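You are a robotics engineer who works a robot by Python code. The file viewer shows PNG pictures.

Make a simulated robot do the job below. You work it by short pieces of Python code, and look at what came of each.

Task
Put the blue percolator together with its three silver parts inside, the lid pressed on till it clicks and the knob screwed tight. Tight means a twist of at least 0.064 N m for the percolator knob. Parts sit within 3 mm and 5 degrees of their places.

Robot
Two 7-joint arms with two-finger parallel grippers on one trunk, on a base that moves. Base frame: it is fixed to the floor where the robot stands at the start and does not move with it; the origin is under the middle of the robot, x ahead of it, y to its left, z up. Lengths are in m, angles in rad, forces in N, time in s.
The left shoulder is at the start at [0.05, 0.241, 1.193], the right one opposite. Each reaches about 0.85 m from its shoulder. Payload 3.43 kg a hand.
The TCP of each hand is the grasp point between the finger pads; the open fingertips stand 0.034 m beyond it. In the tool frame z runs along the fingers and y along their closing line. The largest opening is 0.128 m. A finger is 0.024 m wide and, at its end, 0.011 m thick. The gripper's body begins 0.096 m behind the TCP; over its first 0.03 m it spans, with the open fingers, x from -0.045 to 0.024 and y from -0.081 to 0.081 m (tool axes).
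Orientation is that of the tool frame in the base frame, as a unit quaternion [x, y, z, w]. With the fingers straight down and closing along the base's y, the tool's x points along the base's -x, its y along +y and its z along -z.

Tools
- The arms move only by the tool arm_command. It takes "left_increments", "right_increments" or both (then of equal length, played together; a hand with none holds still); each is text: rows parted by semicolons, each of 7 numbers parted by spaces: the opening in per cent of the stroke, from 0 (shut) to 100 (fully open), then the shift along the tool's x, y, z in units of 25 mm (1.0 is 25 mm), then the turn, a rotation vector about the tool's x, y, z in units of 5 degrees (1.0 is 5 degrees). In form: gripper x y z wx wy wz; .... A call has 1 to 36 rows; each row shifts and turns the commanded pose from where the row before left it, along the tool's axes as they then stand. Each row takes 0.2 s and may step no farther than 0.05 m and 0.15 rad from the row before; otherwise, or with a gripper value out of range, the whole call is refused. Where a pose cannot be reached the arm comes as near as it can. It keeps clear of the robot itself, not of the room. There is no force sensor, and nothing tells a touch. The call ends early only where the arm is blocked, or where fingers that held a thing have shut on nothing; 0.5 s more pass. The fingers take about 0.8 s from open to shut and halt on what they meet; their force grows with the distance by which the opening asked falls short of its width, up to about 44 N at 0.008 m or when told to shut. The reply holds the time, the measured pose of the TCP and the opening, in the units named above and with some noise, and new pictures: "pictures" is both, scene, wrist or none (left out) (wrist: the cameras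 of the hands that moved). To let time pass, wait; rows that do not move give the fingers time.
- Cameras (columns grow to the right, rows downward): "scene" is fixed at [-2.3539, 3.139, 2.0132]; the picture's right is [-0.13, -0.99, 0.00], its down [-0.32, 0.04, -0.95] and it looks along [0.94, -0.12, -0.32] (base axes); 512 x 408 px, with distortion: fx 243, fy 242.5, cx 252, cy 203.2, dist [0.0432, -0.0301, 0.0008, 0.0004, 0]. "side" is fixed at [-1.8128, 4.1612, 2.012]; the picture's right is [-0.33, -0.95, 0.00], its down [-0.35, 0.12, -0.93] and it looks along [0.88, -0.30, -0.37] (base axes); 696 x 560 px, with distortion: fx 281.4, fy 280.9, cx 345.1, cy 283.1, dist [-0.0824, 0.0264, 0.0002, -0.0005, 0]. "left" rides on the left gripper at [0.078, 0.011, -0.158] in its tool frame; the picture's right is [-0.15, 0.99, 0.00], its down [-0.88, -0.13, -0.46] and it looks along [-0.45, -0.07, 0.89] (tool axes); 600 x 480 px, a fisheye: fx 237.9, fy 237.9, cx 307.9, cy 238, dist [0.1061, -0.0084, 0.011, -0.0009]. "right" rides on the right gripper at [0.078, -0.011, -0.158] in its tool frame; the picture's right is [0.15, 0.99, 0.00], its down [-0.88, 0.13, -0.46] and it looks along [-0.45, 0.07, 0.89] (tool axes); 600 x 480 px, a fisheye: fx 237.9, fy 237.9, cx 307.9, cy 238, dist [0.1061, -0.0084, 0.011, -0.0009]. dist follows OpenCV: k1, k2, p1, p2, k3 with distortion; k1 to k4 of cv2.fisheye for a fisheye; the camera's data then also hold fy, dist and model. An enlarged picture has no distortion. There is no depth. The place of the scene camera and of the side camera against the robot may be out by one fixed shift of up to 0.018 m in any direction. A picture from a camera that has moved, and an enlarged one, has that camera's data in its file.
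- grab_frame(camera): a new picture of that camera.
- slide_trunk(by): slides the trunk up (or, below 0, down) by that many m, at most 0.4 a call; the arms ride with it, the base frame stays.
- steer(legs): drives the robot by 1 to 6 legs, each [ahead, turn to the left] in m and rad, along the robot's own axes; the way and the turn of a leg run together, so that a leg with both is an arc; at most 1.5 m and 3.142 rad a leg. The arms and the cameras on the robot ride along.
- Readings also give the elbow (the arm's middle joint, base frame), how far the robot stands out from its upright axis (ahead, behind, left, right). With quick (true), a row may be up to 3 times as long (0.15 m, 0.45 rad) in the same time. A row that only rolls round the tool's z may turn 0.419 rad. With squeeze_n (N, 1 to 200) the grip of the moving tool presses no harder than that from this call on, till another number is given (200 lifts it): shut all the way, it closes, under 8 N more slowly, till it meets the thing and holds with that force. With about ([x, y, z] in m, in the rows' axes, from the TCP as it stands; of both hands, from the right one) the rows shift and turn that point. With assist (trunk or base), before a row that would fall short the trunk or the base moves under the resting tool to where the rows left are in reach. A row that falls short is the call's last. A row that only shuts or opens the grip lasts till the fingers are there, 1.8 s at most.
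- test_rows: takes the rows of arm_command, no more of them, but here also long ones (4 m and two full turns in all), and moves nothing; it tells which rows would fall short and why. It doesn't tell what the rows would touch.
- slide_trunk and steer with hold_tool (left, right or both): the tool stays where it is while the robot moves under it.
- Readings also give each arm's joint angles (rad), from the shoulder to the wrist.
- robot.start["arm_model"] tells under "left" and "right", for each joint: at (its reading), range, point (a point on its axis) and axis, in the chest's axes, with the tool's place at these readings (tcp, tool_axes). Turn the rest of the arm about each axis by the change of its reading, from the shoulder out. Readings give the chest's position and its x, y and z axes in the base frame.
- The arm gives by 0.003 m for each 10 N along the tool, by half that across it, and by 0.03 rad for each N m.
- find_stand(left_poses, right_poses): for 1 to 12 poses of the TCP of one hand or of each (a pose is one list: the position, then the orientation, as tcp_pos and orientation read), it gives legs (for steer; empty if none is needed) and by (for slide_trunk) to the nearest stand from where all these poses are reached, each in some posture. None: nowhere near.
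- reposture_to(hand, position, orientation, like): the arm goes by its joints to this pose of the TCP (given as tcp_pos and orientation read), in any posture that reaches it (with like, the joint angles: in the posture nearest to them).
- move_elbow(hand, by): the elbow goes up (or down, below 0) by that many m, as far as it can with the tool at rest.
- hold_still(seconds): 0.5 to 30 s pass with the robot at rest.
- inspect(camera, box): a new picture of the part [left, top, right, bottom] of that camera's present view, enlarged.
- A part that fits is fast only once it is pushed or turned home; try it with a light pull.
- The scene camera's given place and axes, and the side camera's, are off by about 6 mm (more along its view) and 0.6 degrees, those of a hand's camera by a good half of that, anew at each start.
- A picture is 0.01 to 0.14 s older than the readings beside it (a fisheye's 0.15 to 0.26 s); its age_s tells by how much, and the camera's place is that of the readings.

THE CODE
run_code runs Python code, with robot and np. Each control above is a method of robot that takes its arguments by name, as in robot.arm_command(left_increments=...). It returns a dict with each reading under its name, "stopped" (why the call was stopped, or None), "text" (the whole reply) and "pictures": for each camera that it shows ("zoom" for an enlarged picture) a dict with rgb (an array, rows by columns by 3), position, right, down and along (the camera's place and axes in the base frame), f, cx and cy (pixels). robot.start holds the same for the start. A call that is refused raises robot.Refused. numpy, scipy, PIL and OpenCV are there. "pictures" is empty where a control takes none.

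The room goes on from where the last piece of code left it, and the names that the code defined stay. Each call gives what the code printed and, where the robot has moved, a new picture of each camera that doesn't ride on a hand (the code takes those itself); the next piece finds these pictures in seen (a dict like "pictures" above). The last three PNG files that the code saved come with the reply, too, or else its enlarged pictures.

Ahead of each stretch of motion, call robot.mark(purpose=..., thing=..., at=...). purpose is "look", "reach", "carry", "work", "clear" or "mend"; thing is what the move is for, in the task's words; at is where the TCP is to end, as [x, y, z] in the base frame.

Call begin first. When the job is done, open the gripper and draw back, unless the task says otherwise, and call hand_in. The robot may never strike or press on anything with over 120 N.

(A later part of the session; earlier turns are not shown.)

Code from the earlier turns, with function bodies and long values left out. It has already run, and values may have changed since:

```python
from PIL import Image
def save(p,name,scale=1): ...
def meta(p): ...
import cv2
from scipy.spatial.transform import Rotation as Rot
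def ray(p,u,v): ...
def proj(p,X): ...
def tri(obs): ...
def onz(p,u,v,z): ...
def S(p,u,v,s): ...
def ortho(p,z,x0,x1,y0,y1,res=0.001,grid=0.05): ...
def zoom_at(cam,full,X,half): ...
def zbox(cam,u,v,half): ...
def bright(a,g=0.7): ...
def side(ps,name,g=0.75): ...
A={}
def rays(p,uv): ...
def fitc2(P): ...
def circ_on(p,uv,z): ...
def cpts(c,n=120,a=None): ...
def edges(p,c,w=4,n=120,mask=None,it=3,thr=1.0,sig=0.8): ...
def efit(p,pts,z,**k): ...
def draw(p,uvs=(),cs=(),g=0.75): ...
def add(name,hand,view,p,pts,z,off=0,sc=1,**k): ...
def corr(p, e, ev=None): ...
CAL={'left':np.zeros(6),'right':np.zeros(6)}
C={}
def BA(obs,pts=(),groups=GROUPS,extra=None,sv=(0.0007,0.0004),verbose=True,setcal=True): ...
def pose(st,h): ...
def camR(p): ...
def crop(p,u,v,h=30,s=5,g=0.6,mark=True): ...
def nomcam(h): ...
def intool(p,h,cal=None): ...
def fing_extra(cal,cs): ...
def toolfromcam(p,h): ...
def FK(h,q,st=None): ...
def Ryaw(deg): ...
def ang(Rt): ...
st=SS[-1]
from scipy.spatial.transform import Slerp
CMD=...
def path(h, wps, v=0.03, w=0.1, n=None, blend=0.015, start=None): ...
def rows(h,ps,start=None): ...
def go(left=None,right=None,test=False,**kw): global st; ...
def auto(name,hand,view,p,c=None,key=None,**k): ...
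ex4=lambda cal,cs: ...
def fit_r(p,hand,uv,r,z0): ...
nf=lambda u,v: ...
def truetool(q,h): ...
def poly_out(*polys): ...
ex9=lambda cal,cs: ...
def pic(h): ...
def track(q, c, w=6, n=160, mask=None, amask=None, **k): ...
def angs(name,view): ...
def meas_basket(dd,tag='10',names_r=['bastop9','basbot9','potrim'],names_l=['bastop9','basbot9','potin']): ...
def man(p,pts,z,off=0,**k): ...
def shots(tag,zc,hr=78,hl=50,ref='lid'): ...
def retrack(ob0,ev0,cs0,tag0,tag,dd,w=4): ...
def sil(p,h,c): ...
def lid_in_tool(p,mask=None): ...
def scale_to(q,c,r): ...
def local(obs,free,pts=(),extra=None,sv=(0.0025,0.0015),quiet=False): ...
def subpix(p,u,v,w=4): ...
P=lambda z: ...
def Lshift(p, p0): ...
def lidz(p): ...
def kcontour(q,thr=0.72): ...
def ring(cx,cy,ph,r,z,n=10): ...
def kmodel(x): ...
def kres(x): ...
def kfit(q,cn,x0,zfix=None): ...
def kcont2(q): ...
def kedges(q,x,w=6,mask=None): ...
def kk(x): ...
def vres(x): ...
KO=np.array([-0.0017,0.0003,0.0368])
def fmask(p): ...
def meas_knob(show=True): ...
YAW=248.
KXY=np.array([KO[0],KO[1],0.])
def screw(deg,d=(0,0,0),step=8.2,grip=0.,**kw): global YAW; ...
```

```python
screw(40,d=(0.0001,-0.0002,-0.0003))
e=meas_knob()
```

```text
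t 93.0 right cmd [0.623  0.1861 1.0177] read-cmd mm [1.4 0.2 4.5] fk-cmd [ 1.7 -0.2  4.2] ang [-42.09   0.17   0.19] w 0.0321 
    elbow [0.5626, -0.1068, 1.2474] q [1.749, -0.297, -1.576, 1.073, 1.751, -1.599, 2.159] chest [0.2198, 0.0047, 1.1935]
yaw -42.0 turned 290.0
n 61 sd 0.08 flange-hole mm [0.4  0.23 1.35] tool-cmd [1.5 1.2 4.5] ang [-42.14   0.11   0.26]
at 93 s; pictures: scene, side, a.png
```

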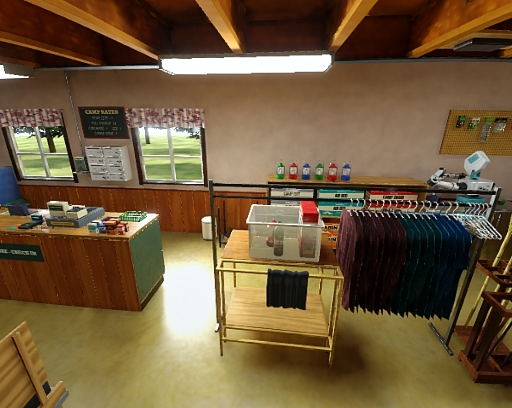

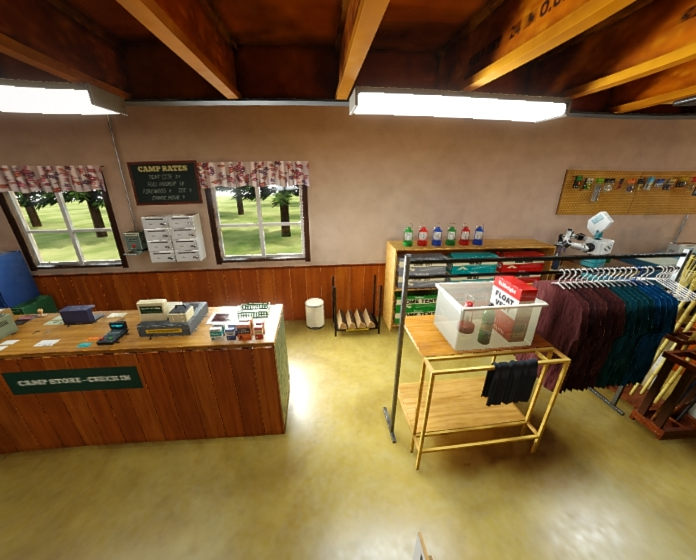

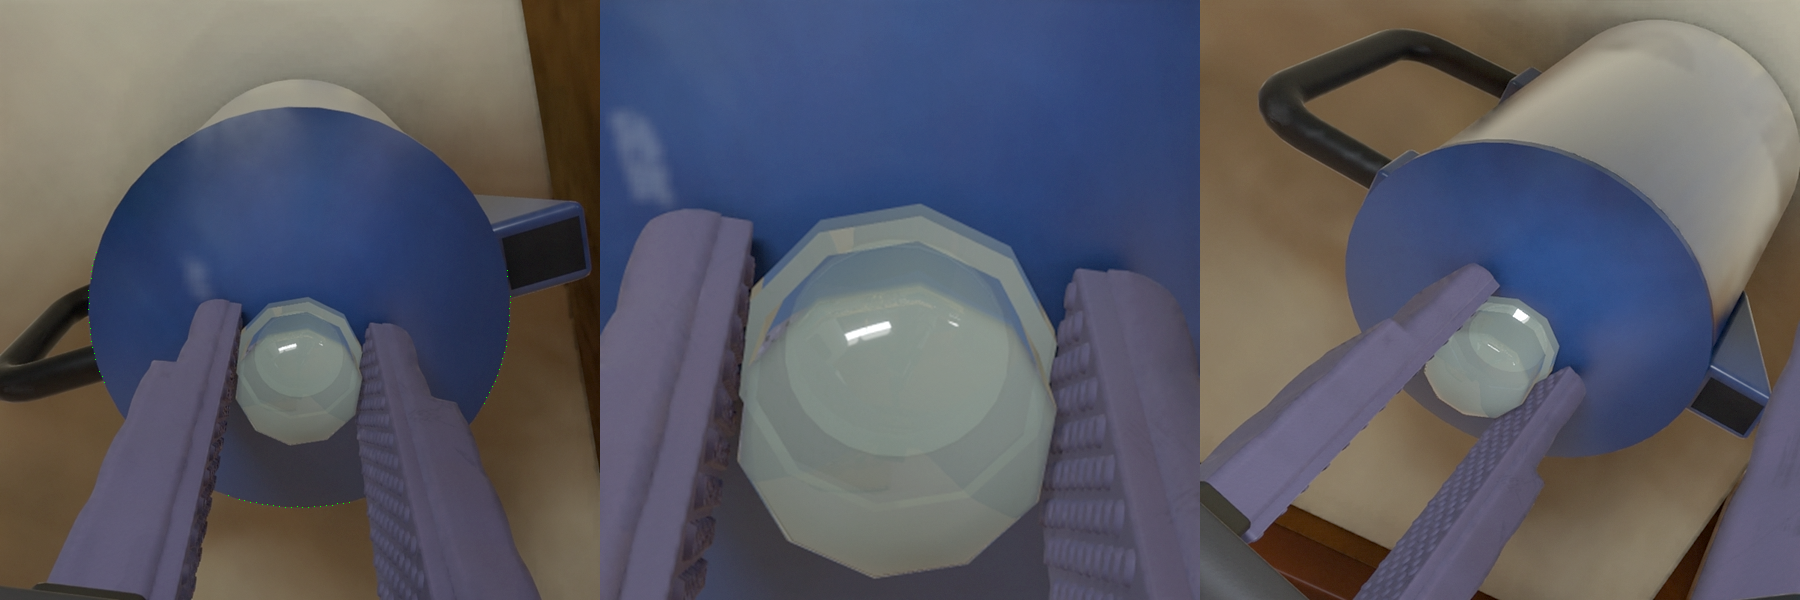

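```python
def lidphase(p=None,N=None):
    p=p or A['Rk']; q=corr(p,CAL['right'])
    uv,c,sd=track(q,C['ldS'],w=10,n=900,mask=fmask(p),it=4)
    o,d=rays(q,uv); P_=o+d*((c[2]-o[2])/d[:,2])[:,None]; a=np.arctan2(P_[:,1]-c[1],P_[:,0]-c[0]); e=np.hypot(P_[:,0]-c[0],P_[:,1]-c[1])-c[3]
    B=np.c_[np.ones(len(a)),np.cos(np.outer(a,range(1,7))),np.sin(np.outer(a,range(1,7)))]; e=e-B@np.linalg.lstsq(B,e,rcond=None)[0]
    Ns=np.arange(24,80); F_=np.array([(e*np.exp(1j*n*a)).mean()*2 for n in Ns]); i=abs(F_).argmax() if N is None else N-24
    print('lid facets',Ns[i],'amp %.3f mm'%(1e3*abs(F_[i])),'phase %.2f deg'%(np.degrees(np.angle(F_[i]))/Ns[i]%(360/Ns[i])))
lidphase(A['R27']);lidphase(A['R30']);lidphase()
screw(42,d=(-0.0002,-0.0001,-0.0003))
e=meas_knob(); lidphase()
```

```text
lid facets 48 amp 0.045 mm phase 1.31 deg
lid facets 48 amp 0.044 mm phase 1.78 deg
lid facets 48 amp 0.042 mm phase 6.56 deg
t 94.8 right cmd [0.6238 0.1868 1.0174] read-cmd mm [1.2 0.3 5.2] fk-cmd [0.5 0.4 5.7] ang [-84.08  -0.07   0.25] w 0.0321 
    elbow [0.5584, -0.1083, 1.2523] q [1.773, -0.298, -1.607, 1.072, 1.787, -1.574, 2.887] chest [0.2188, 0.0051, 1.1943]
yaw -84.0 turned 332.0
n 66 sd 0.07 flange-hole mm [0.36 0.34 1.18] tool-cmd [1.6 1.4 4.6] ang [-84.14   0.02   0.26]
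lid facets 48 amp 0.052 mm phase 0.86 deg
at 95 s; pictures: scene, side, a.png
```

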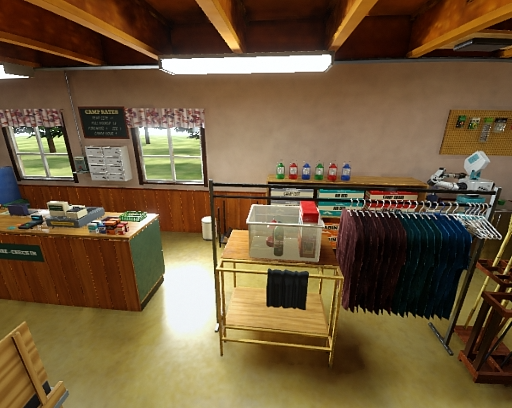

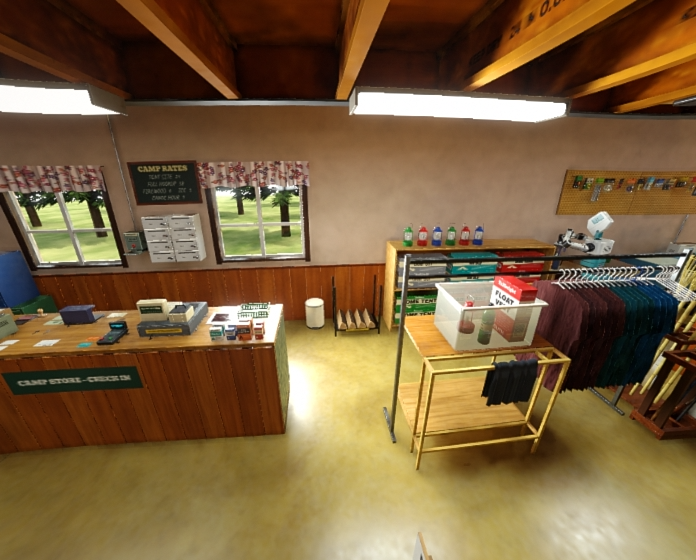

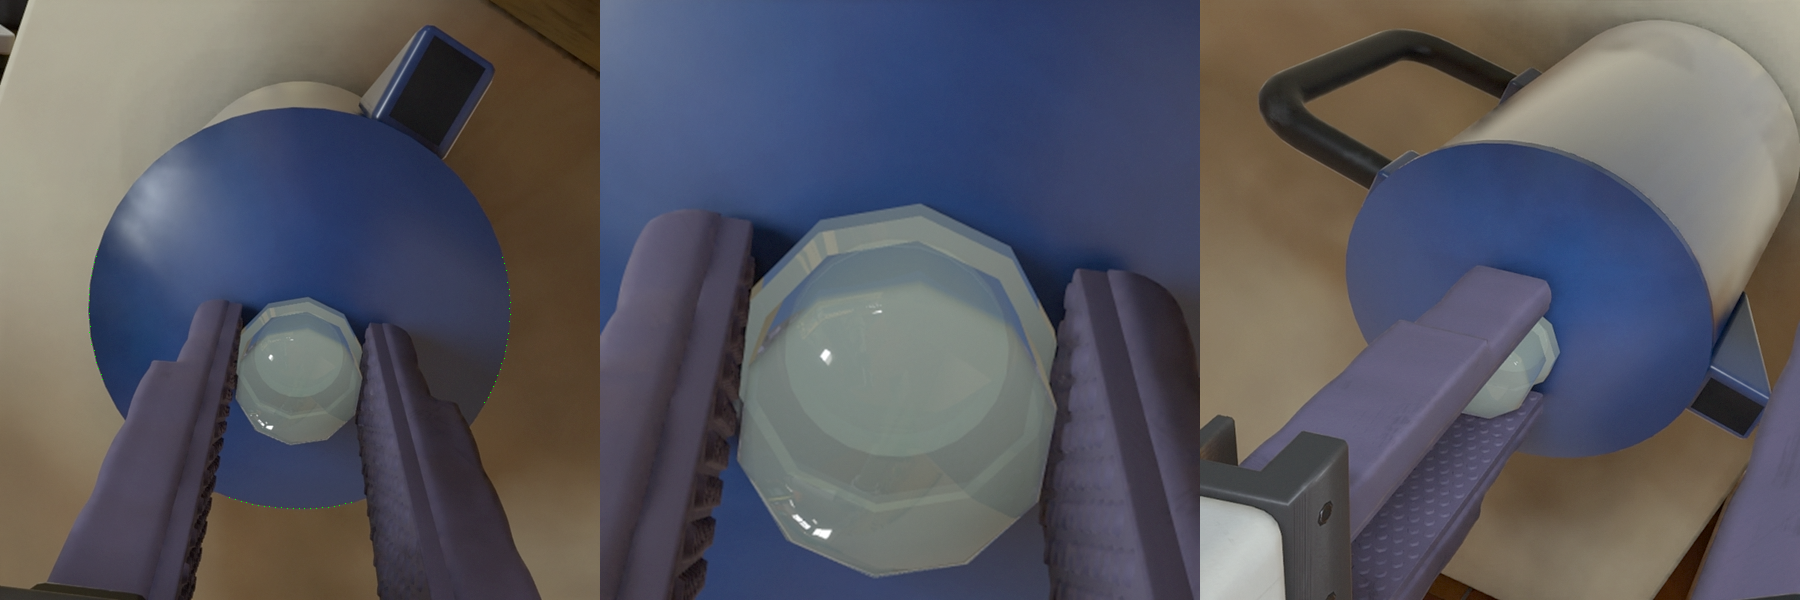

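```python
import os,glob
fs=sorted(glob.glob('*_zoom.png')); print(len(fs),fs[-24:])
im=Image.open(fs[-3]); print(im.info)
```

```text
0 []
Traceback (most recent call last):
  File "code84", line 4, in <module>
    im=Image.open(fs[-3]); print(im.info)
                  ~~^^^^
IndexError: list index out of range
at 95 s; pictures: none, as the robot has not moved
```

```python
PCEN=np.array([0.6255,0.1863])
def leftpose(phi,beta,r=0.054,up=0.0,w=0.0):
    ph,b=np.radians([phi,beta]); u=np.array([np.cos(ph),np.sin(ph),0]); ez=np.array([0,0,1.])
    z=-np.cos(b)*u-np.sin(b)*ez; x=np.cross(ez,u); y=np.cross(z,x); Rt=np.stack([x,y,z],1)
    cpt=np.r_[PCEN,0.966+(0.0616-r)*0.37+up]+r*u
    return cpt-Rt@np.array([0,w/2+0.010,0.0325]),Rt
for phi,beta in((132,30),(132,25)):
    tL,RL=leftpose(phi,beta,up=0.012); print(tL,RL.T, 'wrist',tL-0.236*RL[:,2])
    R0_=CMD['left'][1]; w0=CMD['left'][0]-0.236*R0_[:,2]; w1=tL-0.236*RL[:,2]; sl=Slerp([0,1],Rot.from_matrix([R0_,RL])); sh=np.array([0.256,0.249,1.193])
    n=13; sp=np.minimum(np.minimum(np.arange(1,n+1),np.arange(n,0,-1)),3.); us=np.cumsum(sp)/sp.sum(); psL=[]
    for u_ in us:
        Rk=sl(u_).as_matrix(); w=w0+(w1-w0)*u_+np.sin(np.pi*u_)*np.array([-0.008,0.035,0.025]); psL.append((w+0.236*Rk[:,2],Rk,20*(1-min(1,u_*1.5))))
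        tip=w+0.27*Rk[:,2]; top=psL[-1][0]+Rk@[0,-0.081,-0.096]
        cor=[psL[-1][0]+Rk@[x_,y_,z_] for x_ in(-0.045,0.024) for y_ in np.linspace(-0.081,0.081,7) for z_ in(-0.096,-0.13,-0.16)]+[psL[-1][0]+Rk@[-0.012,y_,z_] for y_ in(-0.03,0.03) for z_ in(0.034,0,-0.05)]
        ds=min(np.linalg.norm([max(0,0.463-(0.974*c_[0]-0.228*c_[1])),max(0,0.485-(0.228*c_[0]+0.974*c_[1])),max(0,c_[2]-1.145)]) for c_ in cor)
        print('u %.2f reach %.3f tip r %.3f z %.3f | body top r %.3f z %.3f | shelf %.3f'%(u_,np.linalg.norm(w-sh),np.linalg.norm(tip[:2]-PCEN),tip[2],np.linalg.norm(top[:2]-PCEN),top[2],ds))
    go(left=psL+[(leftpose(phi,beta,up=-0.004)[0],RL,0.)],test=True)
    if beta==30: psL30=psL
```

```text
[0.5739 0.2436 1.0057] [[-0.7431 -0.6691  0.    ]
 [-0.3346  0.3716 -0.866 ]
 [ 0.5795 -0.6436 -0.5   ]] wrist [0.4371 0.3955 1.1237]
u 0.03 reach 0.279 tip r 0.195 z 1.091 | body top r 0.127 z 1.224 | shelf 0.096
u 0.09 reach 0.273 tip r 0.189 z 1.082 | body top r 0.127 z 1.219 | shelf 0.088
u 0.18 reach 0.266 tip r 0.179 z 1.070 | body top r 0.128 z 1.213 | shelf 0.074
u 0.27 reach 0.260 tip r 0.168 z 1.060 | body top r 0.130 z 1.207 | shelf 0.062
u 0.36 reach 0.255 tip r 0.156 z 1.050 | body top r 0.131 z 1.201 | shelf 0.050
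u 0.45 reach 0.250 tip r 0.142 z 1.041 | body top r 0.131 z 1.193 | shelf 0.040
u 0.55 reach 0.245 tip r 0.128 z 1.032 | body top r 0.131 z 1.185 | shelf 0.034
u 0.64 reach 0.241 tip r 0.112 z 1.022 | body top r 0.129 z 1.175 | shelf 0.030
u 0.73 reach 0.238 tip r 0.096 z 1.013 | body top r 0.127 z 1.163 | shelf 0.027
u 0.82 reach 0.237 tip r 0.079 z 1.005 | body top r 0.124 z 1.151 | shelf 0.027
u 0.91 reach 0.238 tip r 0.063 z 0.996 | body top r 0.122 z 1.138 | shelf 0.027
u 0.97 reach 0.241 tip r 0.052 z 0.991 | body top r 0.120 z 1.128 | shelf 0.027
u 1.00 reach 0.243 tip r 0.048 z 0.989 | body top r 0.120 z 1.124 | shelf 0.028
every row is in reach
[0.5725 0.2452 1.0036] [[-0.7431 -0.6691  0.    ]
 [-0.2828  0.3141 -0.9063]
 [ 0.6064 -0.6735 -0.4226]] wrist [0.4294 0.4041 1.1033]
u 0.03 reach 0.278 tip r 0.195 z 1.091 | body top r 0.127 z 1.223 | shelf 0.096
u 0.09 reach 0.272 tip r 0.188 z 1.081 | body top r 0.127 z 1.218 | shelf 0.086
u 0.18 reach 0.264 tip r 0.177 z 1.068 | body top r 0.128 z 1.211 | shelf 0.072
u 0.27 reach 0.257 tip r 0.165 z 1.056 | body top r 0.130 z 1.205 | shelf 0.059
u 0.36 reach 0.251 tip r 0.152 z 1.046 | body top r 0.132 z 1.197 | shelf 0.048
u 0.45 reach 0.246 tip r 0.138 z 1.037 | body top r 0.133 z 1.190 | shelf 0.039
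u 0.55 reach 0.242 tip r 0.124 z 1.028 | body top r 0.134 z 1.180 | shelf 0.033
u 0.64 reach 0.238 tip r 0.108 z 1.019 | body top r 0.133 z 1.170 | shelf 0.031
u 0.73 reach 0.237 tip r 0.092 z 1.011 | body top r 0.133 z 1.158 | shelf 0.028
u 0.82 reach 0.238 tip r 0.076 z 1.003 | body top r 0.132 z 1.146 | shelf 0.027
u 0.91 reach 0.242 tip r 0.061 z 0.996 | body top r 0.131 z 1.132 | shelf 0.028
u 0.97 reach 0.246 tip r 0.053 z 0.991 | body top r 0.132 z 1.122 | shelf 0.028
u 1.00 reach 0.249 tip r 0.048 z 0.989 | body top r 0.132 z 1.118 | shelf 0.028
every row is in reach
at 95 s; pictures: scene, side
```

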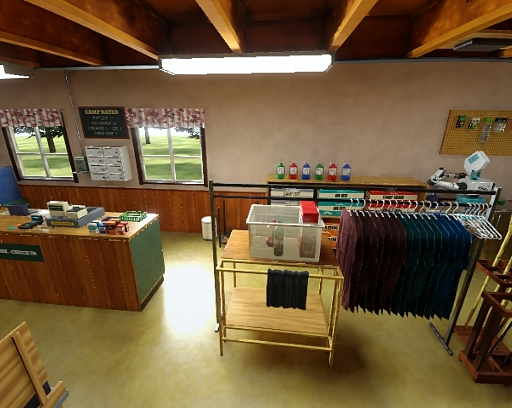

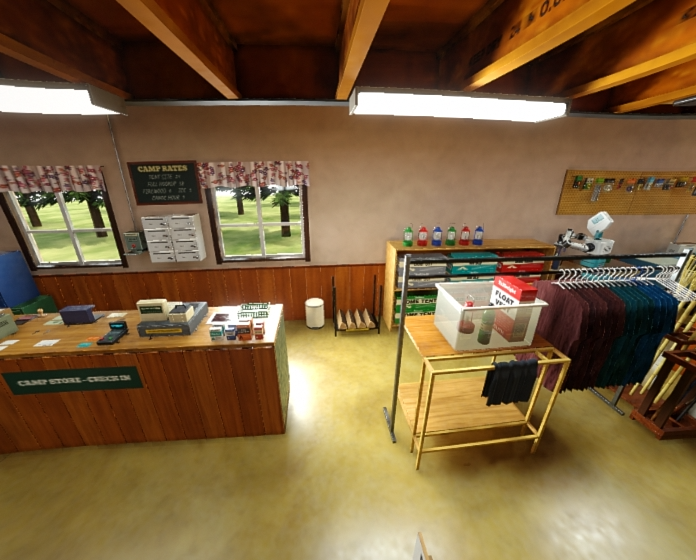

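```python
robot.mark(purpose='reach',thing='percolator knob',at=[0.6243,0.1852,1.021])
c=CMD['right']; p1=c[0]+[0,0,0.0028]; pc=np.array([0.6243,0.1852,p1[2]])
ps=[(p1,c[1],0.),(p1,c[1],35.),(pc,Ryaw(-76),35.)]+[(pc,Ryaw(a),35.) for a in (-60,-38,-16,6,28,46,56,60)]+[(pc,Ryaw(60),0.)]
go(right=ps,squeeze_n=10); YAW=60.; KXY=np.zeros(3); KO=np.array([0,0,0.0368])
e=meas_knob(); lidphase(); HIST=[(YAW,A['Rk'],A['Rkk'])]
def leftpath(phi,beta,up):
    tL,RL=leftpose(phi,beta,up=up)
    R0_=CMD['left'][1]; w0=CMD['left'][0]-0.236*R0_[:,2]; w1=tL-0.236*RL[:,2]; sl=Slerp([0,1],Rot.from_matrix([R0_,RL])); out=[]
    for u_ in us:
        Rk=sl(u_).as_matrix(); w=w0+(w1-w0)*u_+np.sin(np.pi*u_)*np.array([-0.004,0.038,0.025]); out.append((w+0.236*Rk[:,2],Rk,20*(1-min(1,u_*1.5))))
    return out
psL=leftpath(133.5,25,0.012)
go(left=psL+[(*leftpose(133.5,25,up=-0.005),0.)],test=True)
```

```text
t 98.8 right cmd [0.6243 0.1852 1.0202] read-cmd mm [ 0.6 -0.1  1.4] fk-cmd [0.6 0.5 2.8] ang [59.9  -0.2   0.11] w 0.0326 
    elbow [0.5652, -0.1102, 1.2308] q [1.698, -0.295, -1.506, 1.079, 1.663, -1.649, 0.387] chest [0.2192, 0.0053, 1.1945]
n 68 sd 0.08 flange-hole mm [-0.37 -0.53  0.9 ] tool-cmd [0.8 0.4 1.5] ang [60.04 -0.06  0.33]
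lid facets 48 amp 0.039 mm phase 1.55 deg
every row is in reach
at 99 s; pictures: scene, side, a.png
```

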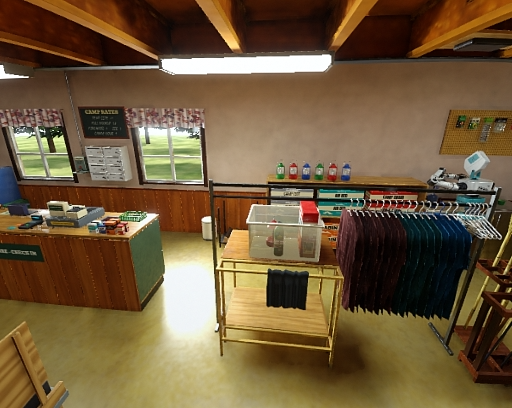

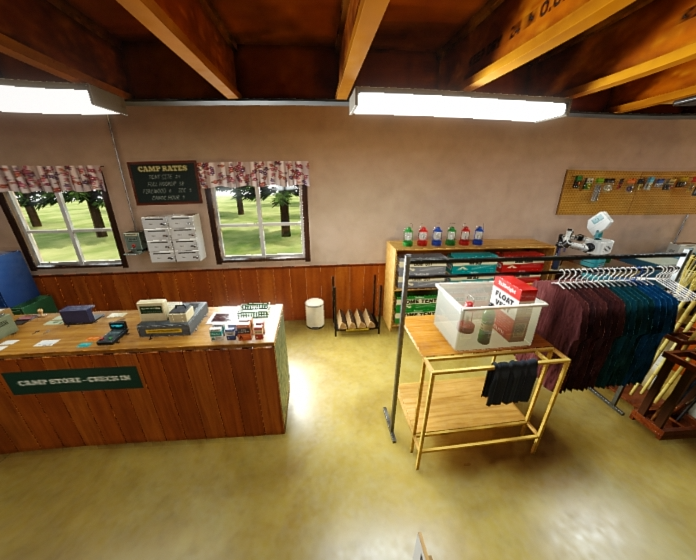

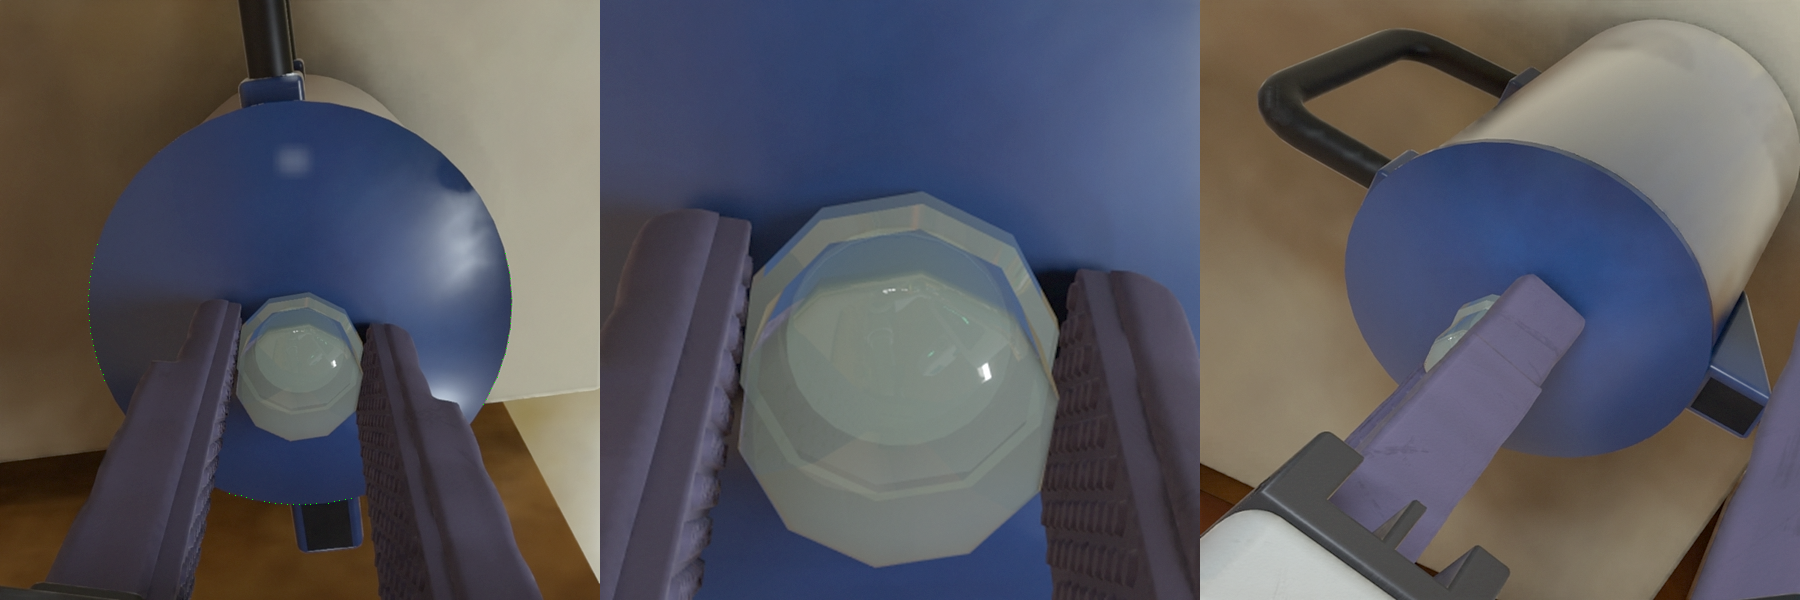

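```python
robot.mark(purpose='reach',thing='percolator lid',at=[float(x) for x in leftpose(133.5,25)[0]])
go(left=psL)
e=meas_knob(show=False); Rf=pic('right'); Lf=pic('left')
A['Lh']=zbox('left',307,240,90); A['Rh']=zoom_at('right',Rf,np.r_[PCEN+0.055*np.array([-0.688,0.725]),0.98],45)
side([A['Rk'],A['Rh'],A['Lh']],'a.png')
z9=robot.inspect(camera='side',box=[545,228,595,268])['pictures']['zoom']; save(z9,'z9.png',1.3)
```

```text
t 101.9 left cmd [0.571  0.2438 1.0036] read-cmd mm [ 0.  -1.1  0.7] fk-cmd [ 0.3 -1.3  2.2] ang [ 21.81 -38.86 -57.31] w 0.0001 
    elbow [0.1655, 0.5456, 1.1596] q [1.859, 1.885, -2.222, 2.463, -1.279, 0.344, -2.283] chest [0.2192, 0.0053, 1.1942]
n 65 sd 0.09 flange-hole mm [-0.35 -0.52  0.87] tool-cmd [0.8 0.4 1.5] ang [60.04 -0.05  0.32]
at 102 s; pictures: scene, side, a.png, z9.png
```

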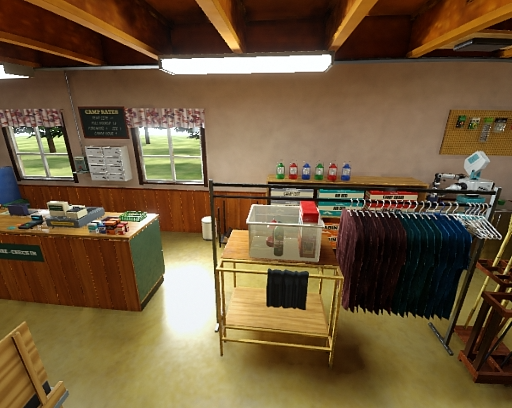

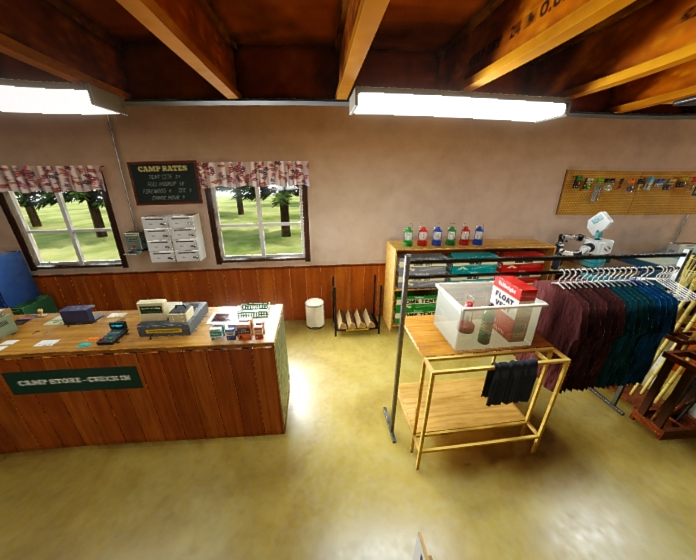

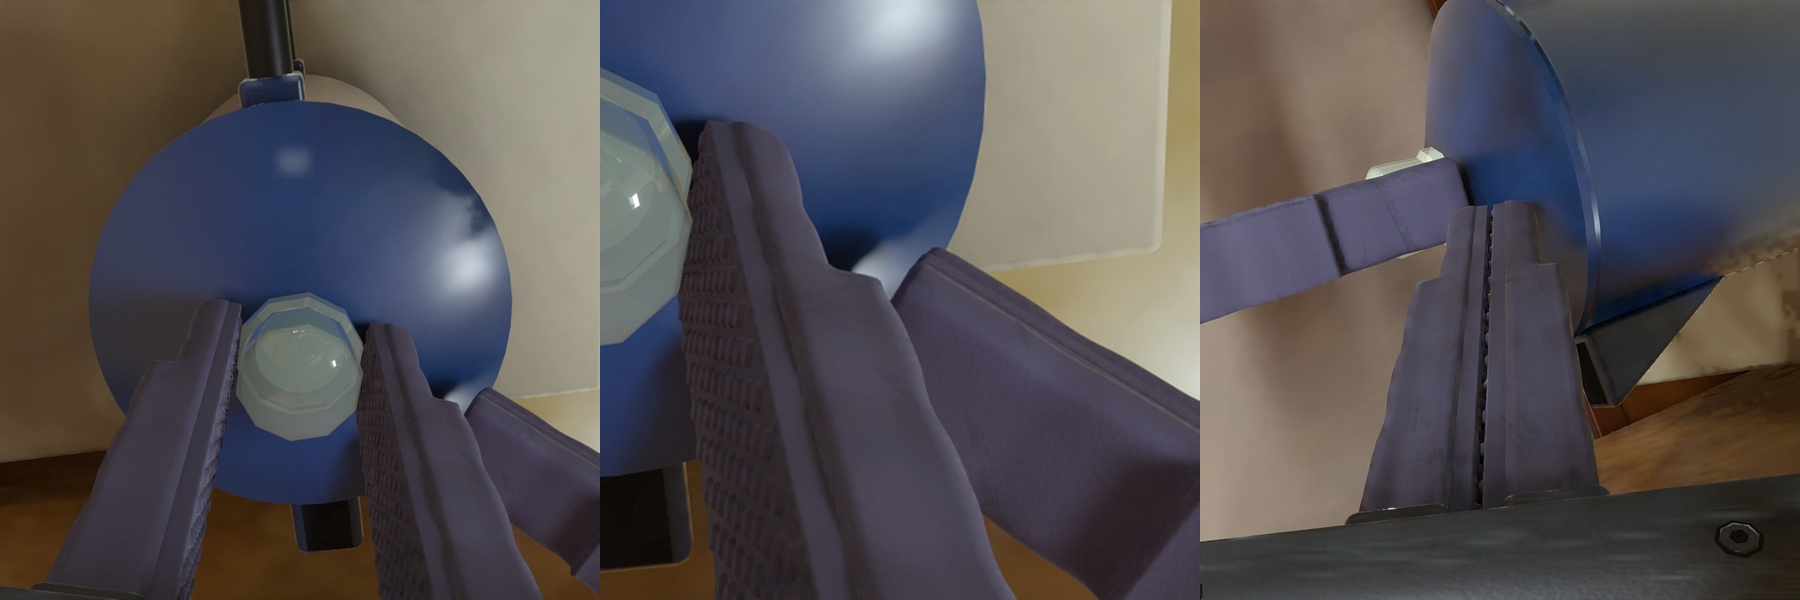

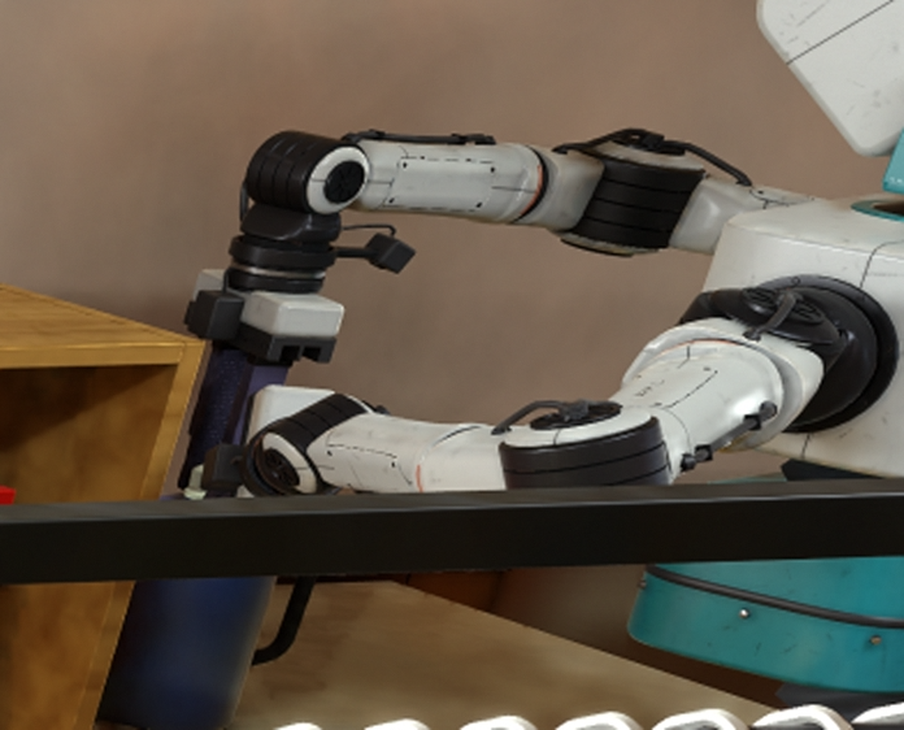

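```python
A['Lh2']=zoom_at('left',Lf,[0.6255,0.1863,0.97],85); A['Lh3']=zoom_at('left',Lf,[0.617,0.172,0.987],12)
q=corr(A['Lh2'],CAL['left']); im=draw(q,cs=[C['ldS'],C['ldS']+[0,0,-0.003,0]])
n_=intool(A['Lh2'],'left')
for X in ([0.012,0.010,0.0325],[0.012,-0.010,0.0325]): cv2.circle(im,tuple(np.round(proj(n_,X)[0]).astype(int)),2,(0,255,0),-1)
Image.fromarray(np.concatenate([im,bright(A['Lh3']['rgb'])],1)).resize((1800,900),Image.BICUBIC).save('a.png')
t,Rt=truetool(q,'left'); cp=t+Rt@[0,0.010,0.0325]; r=np.linalg.norm(cp[:2]-PCEN); print('contact pt',cp,'r',r,'gap',cp[2]-(0.966+(0.0616-r)*0.37))
```

```text
contact pt [0.5888 0.2242 0.9817] r 0.05276603582520912 gap 0.012394690713055434
at 102 s; pictures: a.png
```

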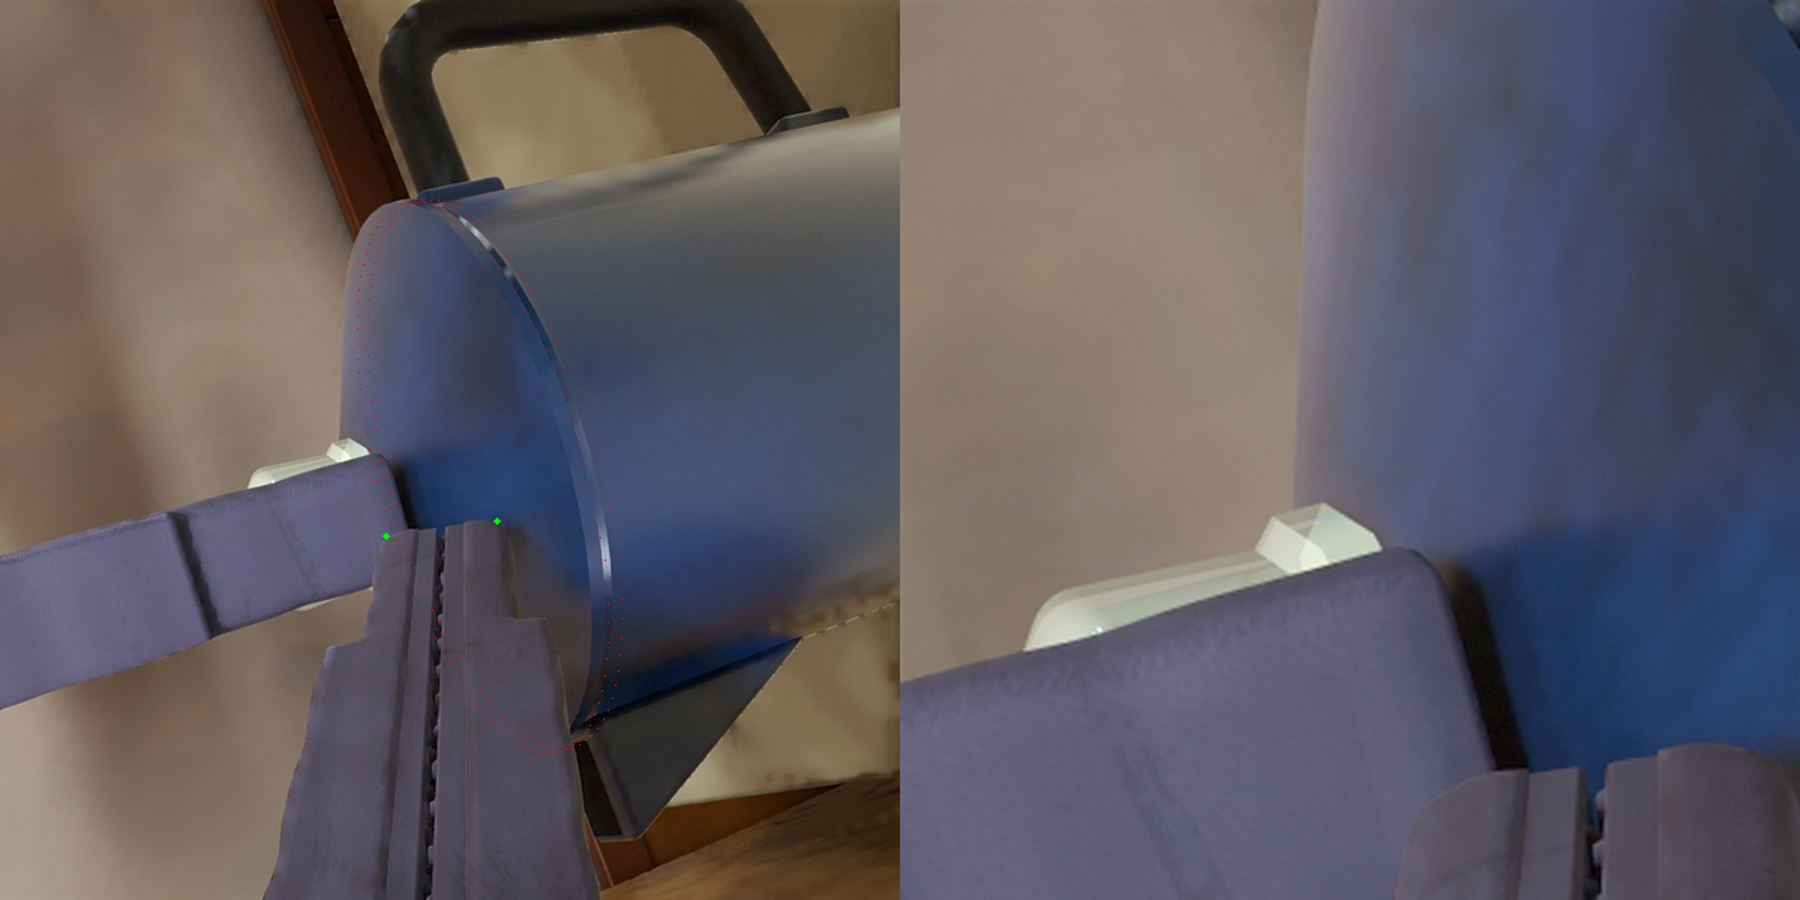

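```python
robot.mark(purpose='work',thing='percolator lid',at=[float(x) for x in leftpose(133.5,25)[0]])
c=CMD['left']
go(left=[(c[0]+[0,0,-dz],c[1],0.) for dz in (0.004,0.008,0.011,0.0135,0.0155)])
e=meas_knob(show=False); lidphase(); Lf=pic('left')
A['Lh2']=zoom_at('left',Lf,[0.6255,0.1863,0.97],85); A['Lh4']=zbox('left',320,225,25)
side([A['Rk'],A['Lh2'],A['Lh4']],'a.png')
```

```text
t 103.1 left cmd [0.571  0.2438 0.9881] read-cmd mm [-2.1 -0.4  7.1] fk-cmd [-1.4 -1.   8.2] ang [ 20.81 -39.33 -58.4 ] w 0.0001 
    elbow [0.169, 0.5469, 1.1637] q [1.805, 1.866, -2.232, 2.447, -1.197, 0.281, -2.407] chest [0.2172, 0.0052, 1.1938]
n 64 sd 0.09 flange-hole mm [-0.43 -0.32  0.93] tool-cmd [0.7 0.7 1.5] ang [59.85 -0.19  0.09]
lid facets 48 amp 0.040 mm phase 1.23 deg
at 103 s; pictures: scene, side, a.png
```

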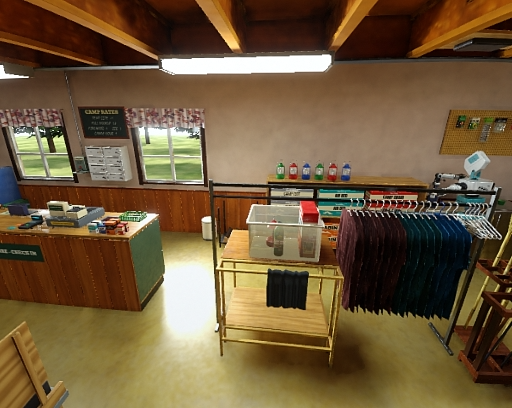

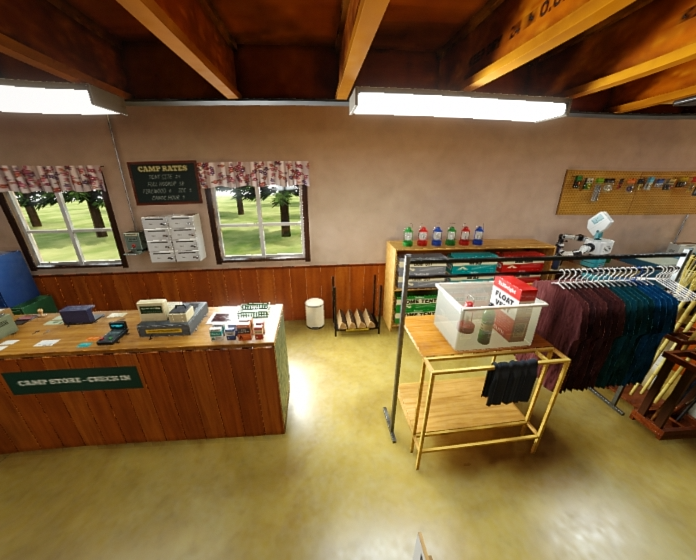

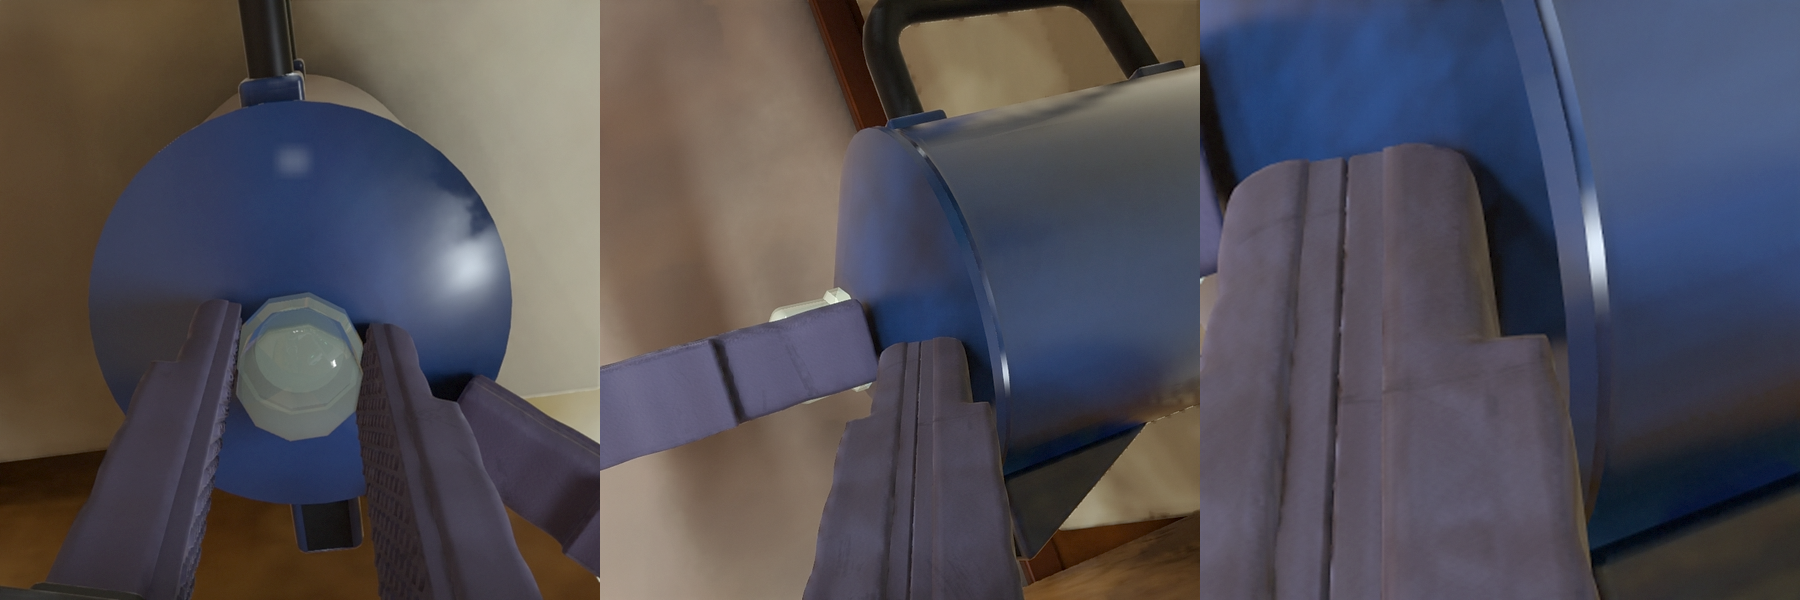

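```python
robot.mark(purpose='work',thing='percolator knob',at=[0.6243,0.1852,1.020])
screw(26,d=(0.0002,0.0002,-0.0002),step=6)
e=meas_knob(show=False); lidphase(); HIST.append((YAW,A['Rk'],A['Rkk'])); Lf=pic('left')
A['Lh2']=zoom_at('left',Lf,[0.6255,0.1863,0.97],85)
side([A['Rk'],A['Rkk'],A['Lh2']],'a.png')
```

```text
t 104.7 right cmd [0.6245 0.1854 1.02  ] read-cmd mm [ 0.3 -0.3  1.4] fk-cmd [ 0.2 -0.6  1.3] ang [33.83 -0.36 -0.01] w 0.0326 
    elbow [0.563, -0.1069, 1.239] q [1.721, -0.3, -1.532, 1.068, 1.696, -1.635, 0.836] chest [0.2182, 0.004, 1.1909]
yaw 34.0 turned 214.0
n 54 sd 0.11 flange-hole mm [-0.62 -0.16  0.68] tool-cmd [0.2 0.8 1.5] ang [33.8  -0.26 -0.13]
lid facets 48 amp 0.045 mm phase 0.06 deg
at 105 s; pictures: scene, side, a.png
```

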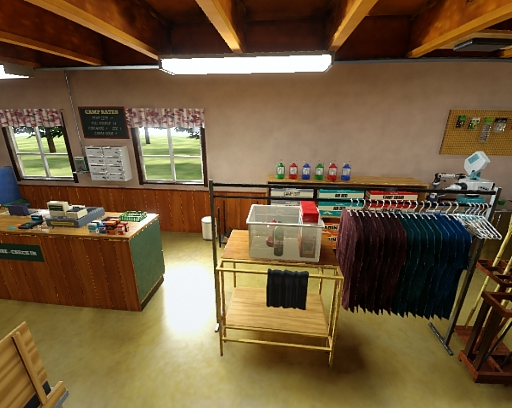

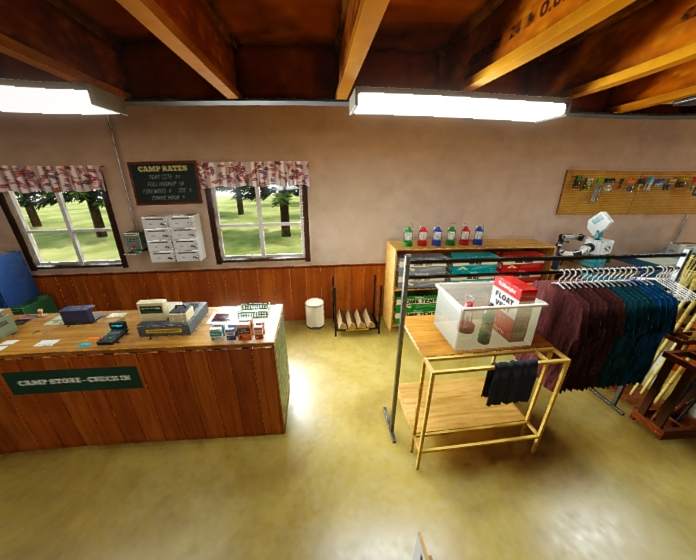

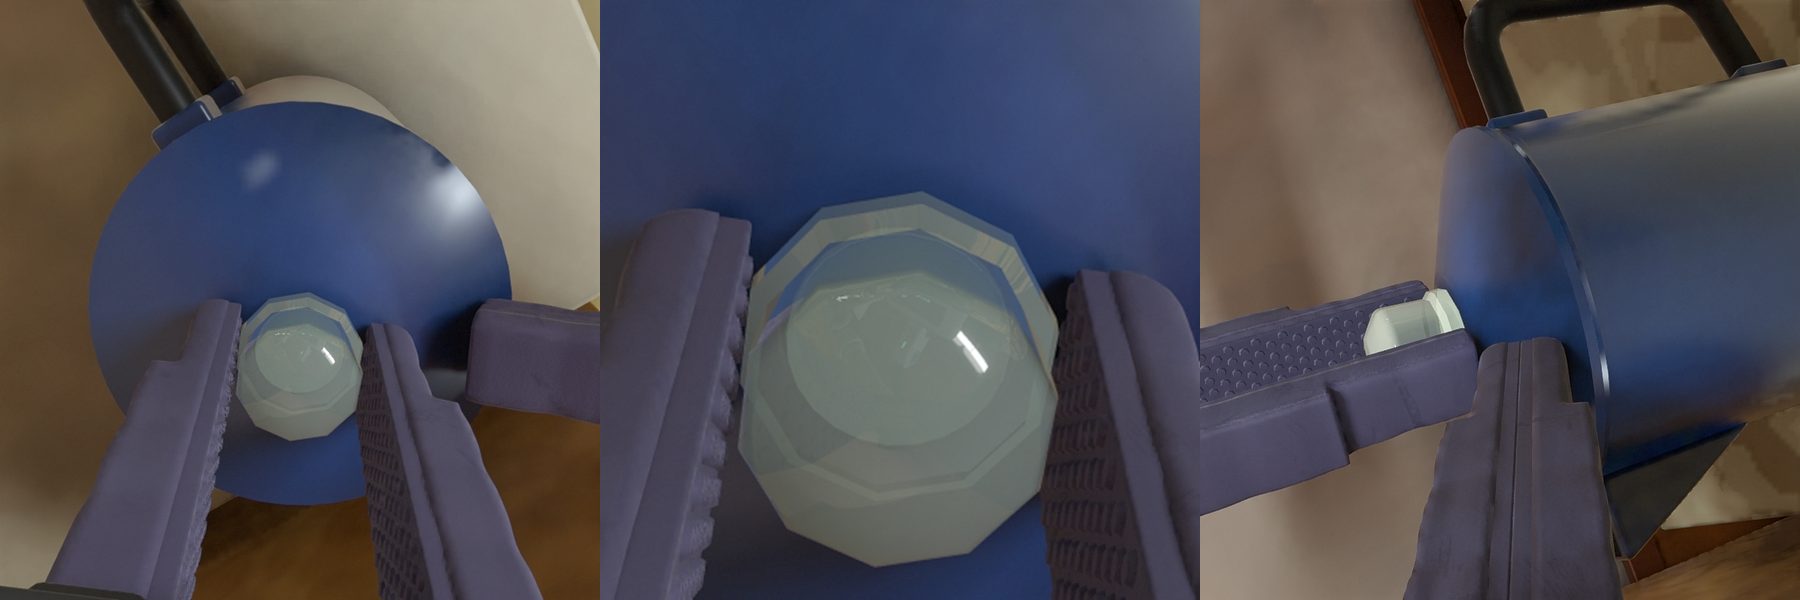

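```python
def after():
    e=meas_knob(show=False); lidphase(N=48); HIST.append((YAW,A['Rk'],A['Rkk'])); Lf=pic('left')
    A['Lh2']=zoom_at('left',Lf,[0.6255,0.1863,0.97],85); A['Lh3']=zoom_at('left',Lf,[0.6255,0.1863,0.99],22)
    side([A['Rk'],A['Rkk'],A['Lh2']],'a.png'); side([A['Lh3']],'b.png'); print('left',st['left_tcp_pos'])
screw(33,d=(0.0003,0.0,-0.0003),step=6)
after()
```

```text
t 106.4 right cmd [0.6248 0.1854 1.0197] read-cmd mm [ 0.1 -0.5  1.5] fk-cmd [-0.8  0.   1.5] ang [ 1.03  0.   -0.  ] w 0.0326 
    elbow [0.5635, -0.1076, 1.2414] q [1.724, -0.295, -1.545, 1.073, 1.707, -1.623, 1.41] chest [0.2169, 0.0055, 1.1932]
yaw 1.0 turned 247.0
n 65 sd 0.11 flange-hole mm [-0.33  0.12  0.54] tool-cmd [0.3 1.  1.6] ang [ 0.92 -0.08  0.01]
lid facets 48 amp 0.049 mm phase 0.79 deg
left [0.5689, 0.2433, 0.9952]
at 106 s; pictures: scene, side, a.png, b.png
```

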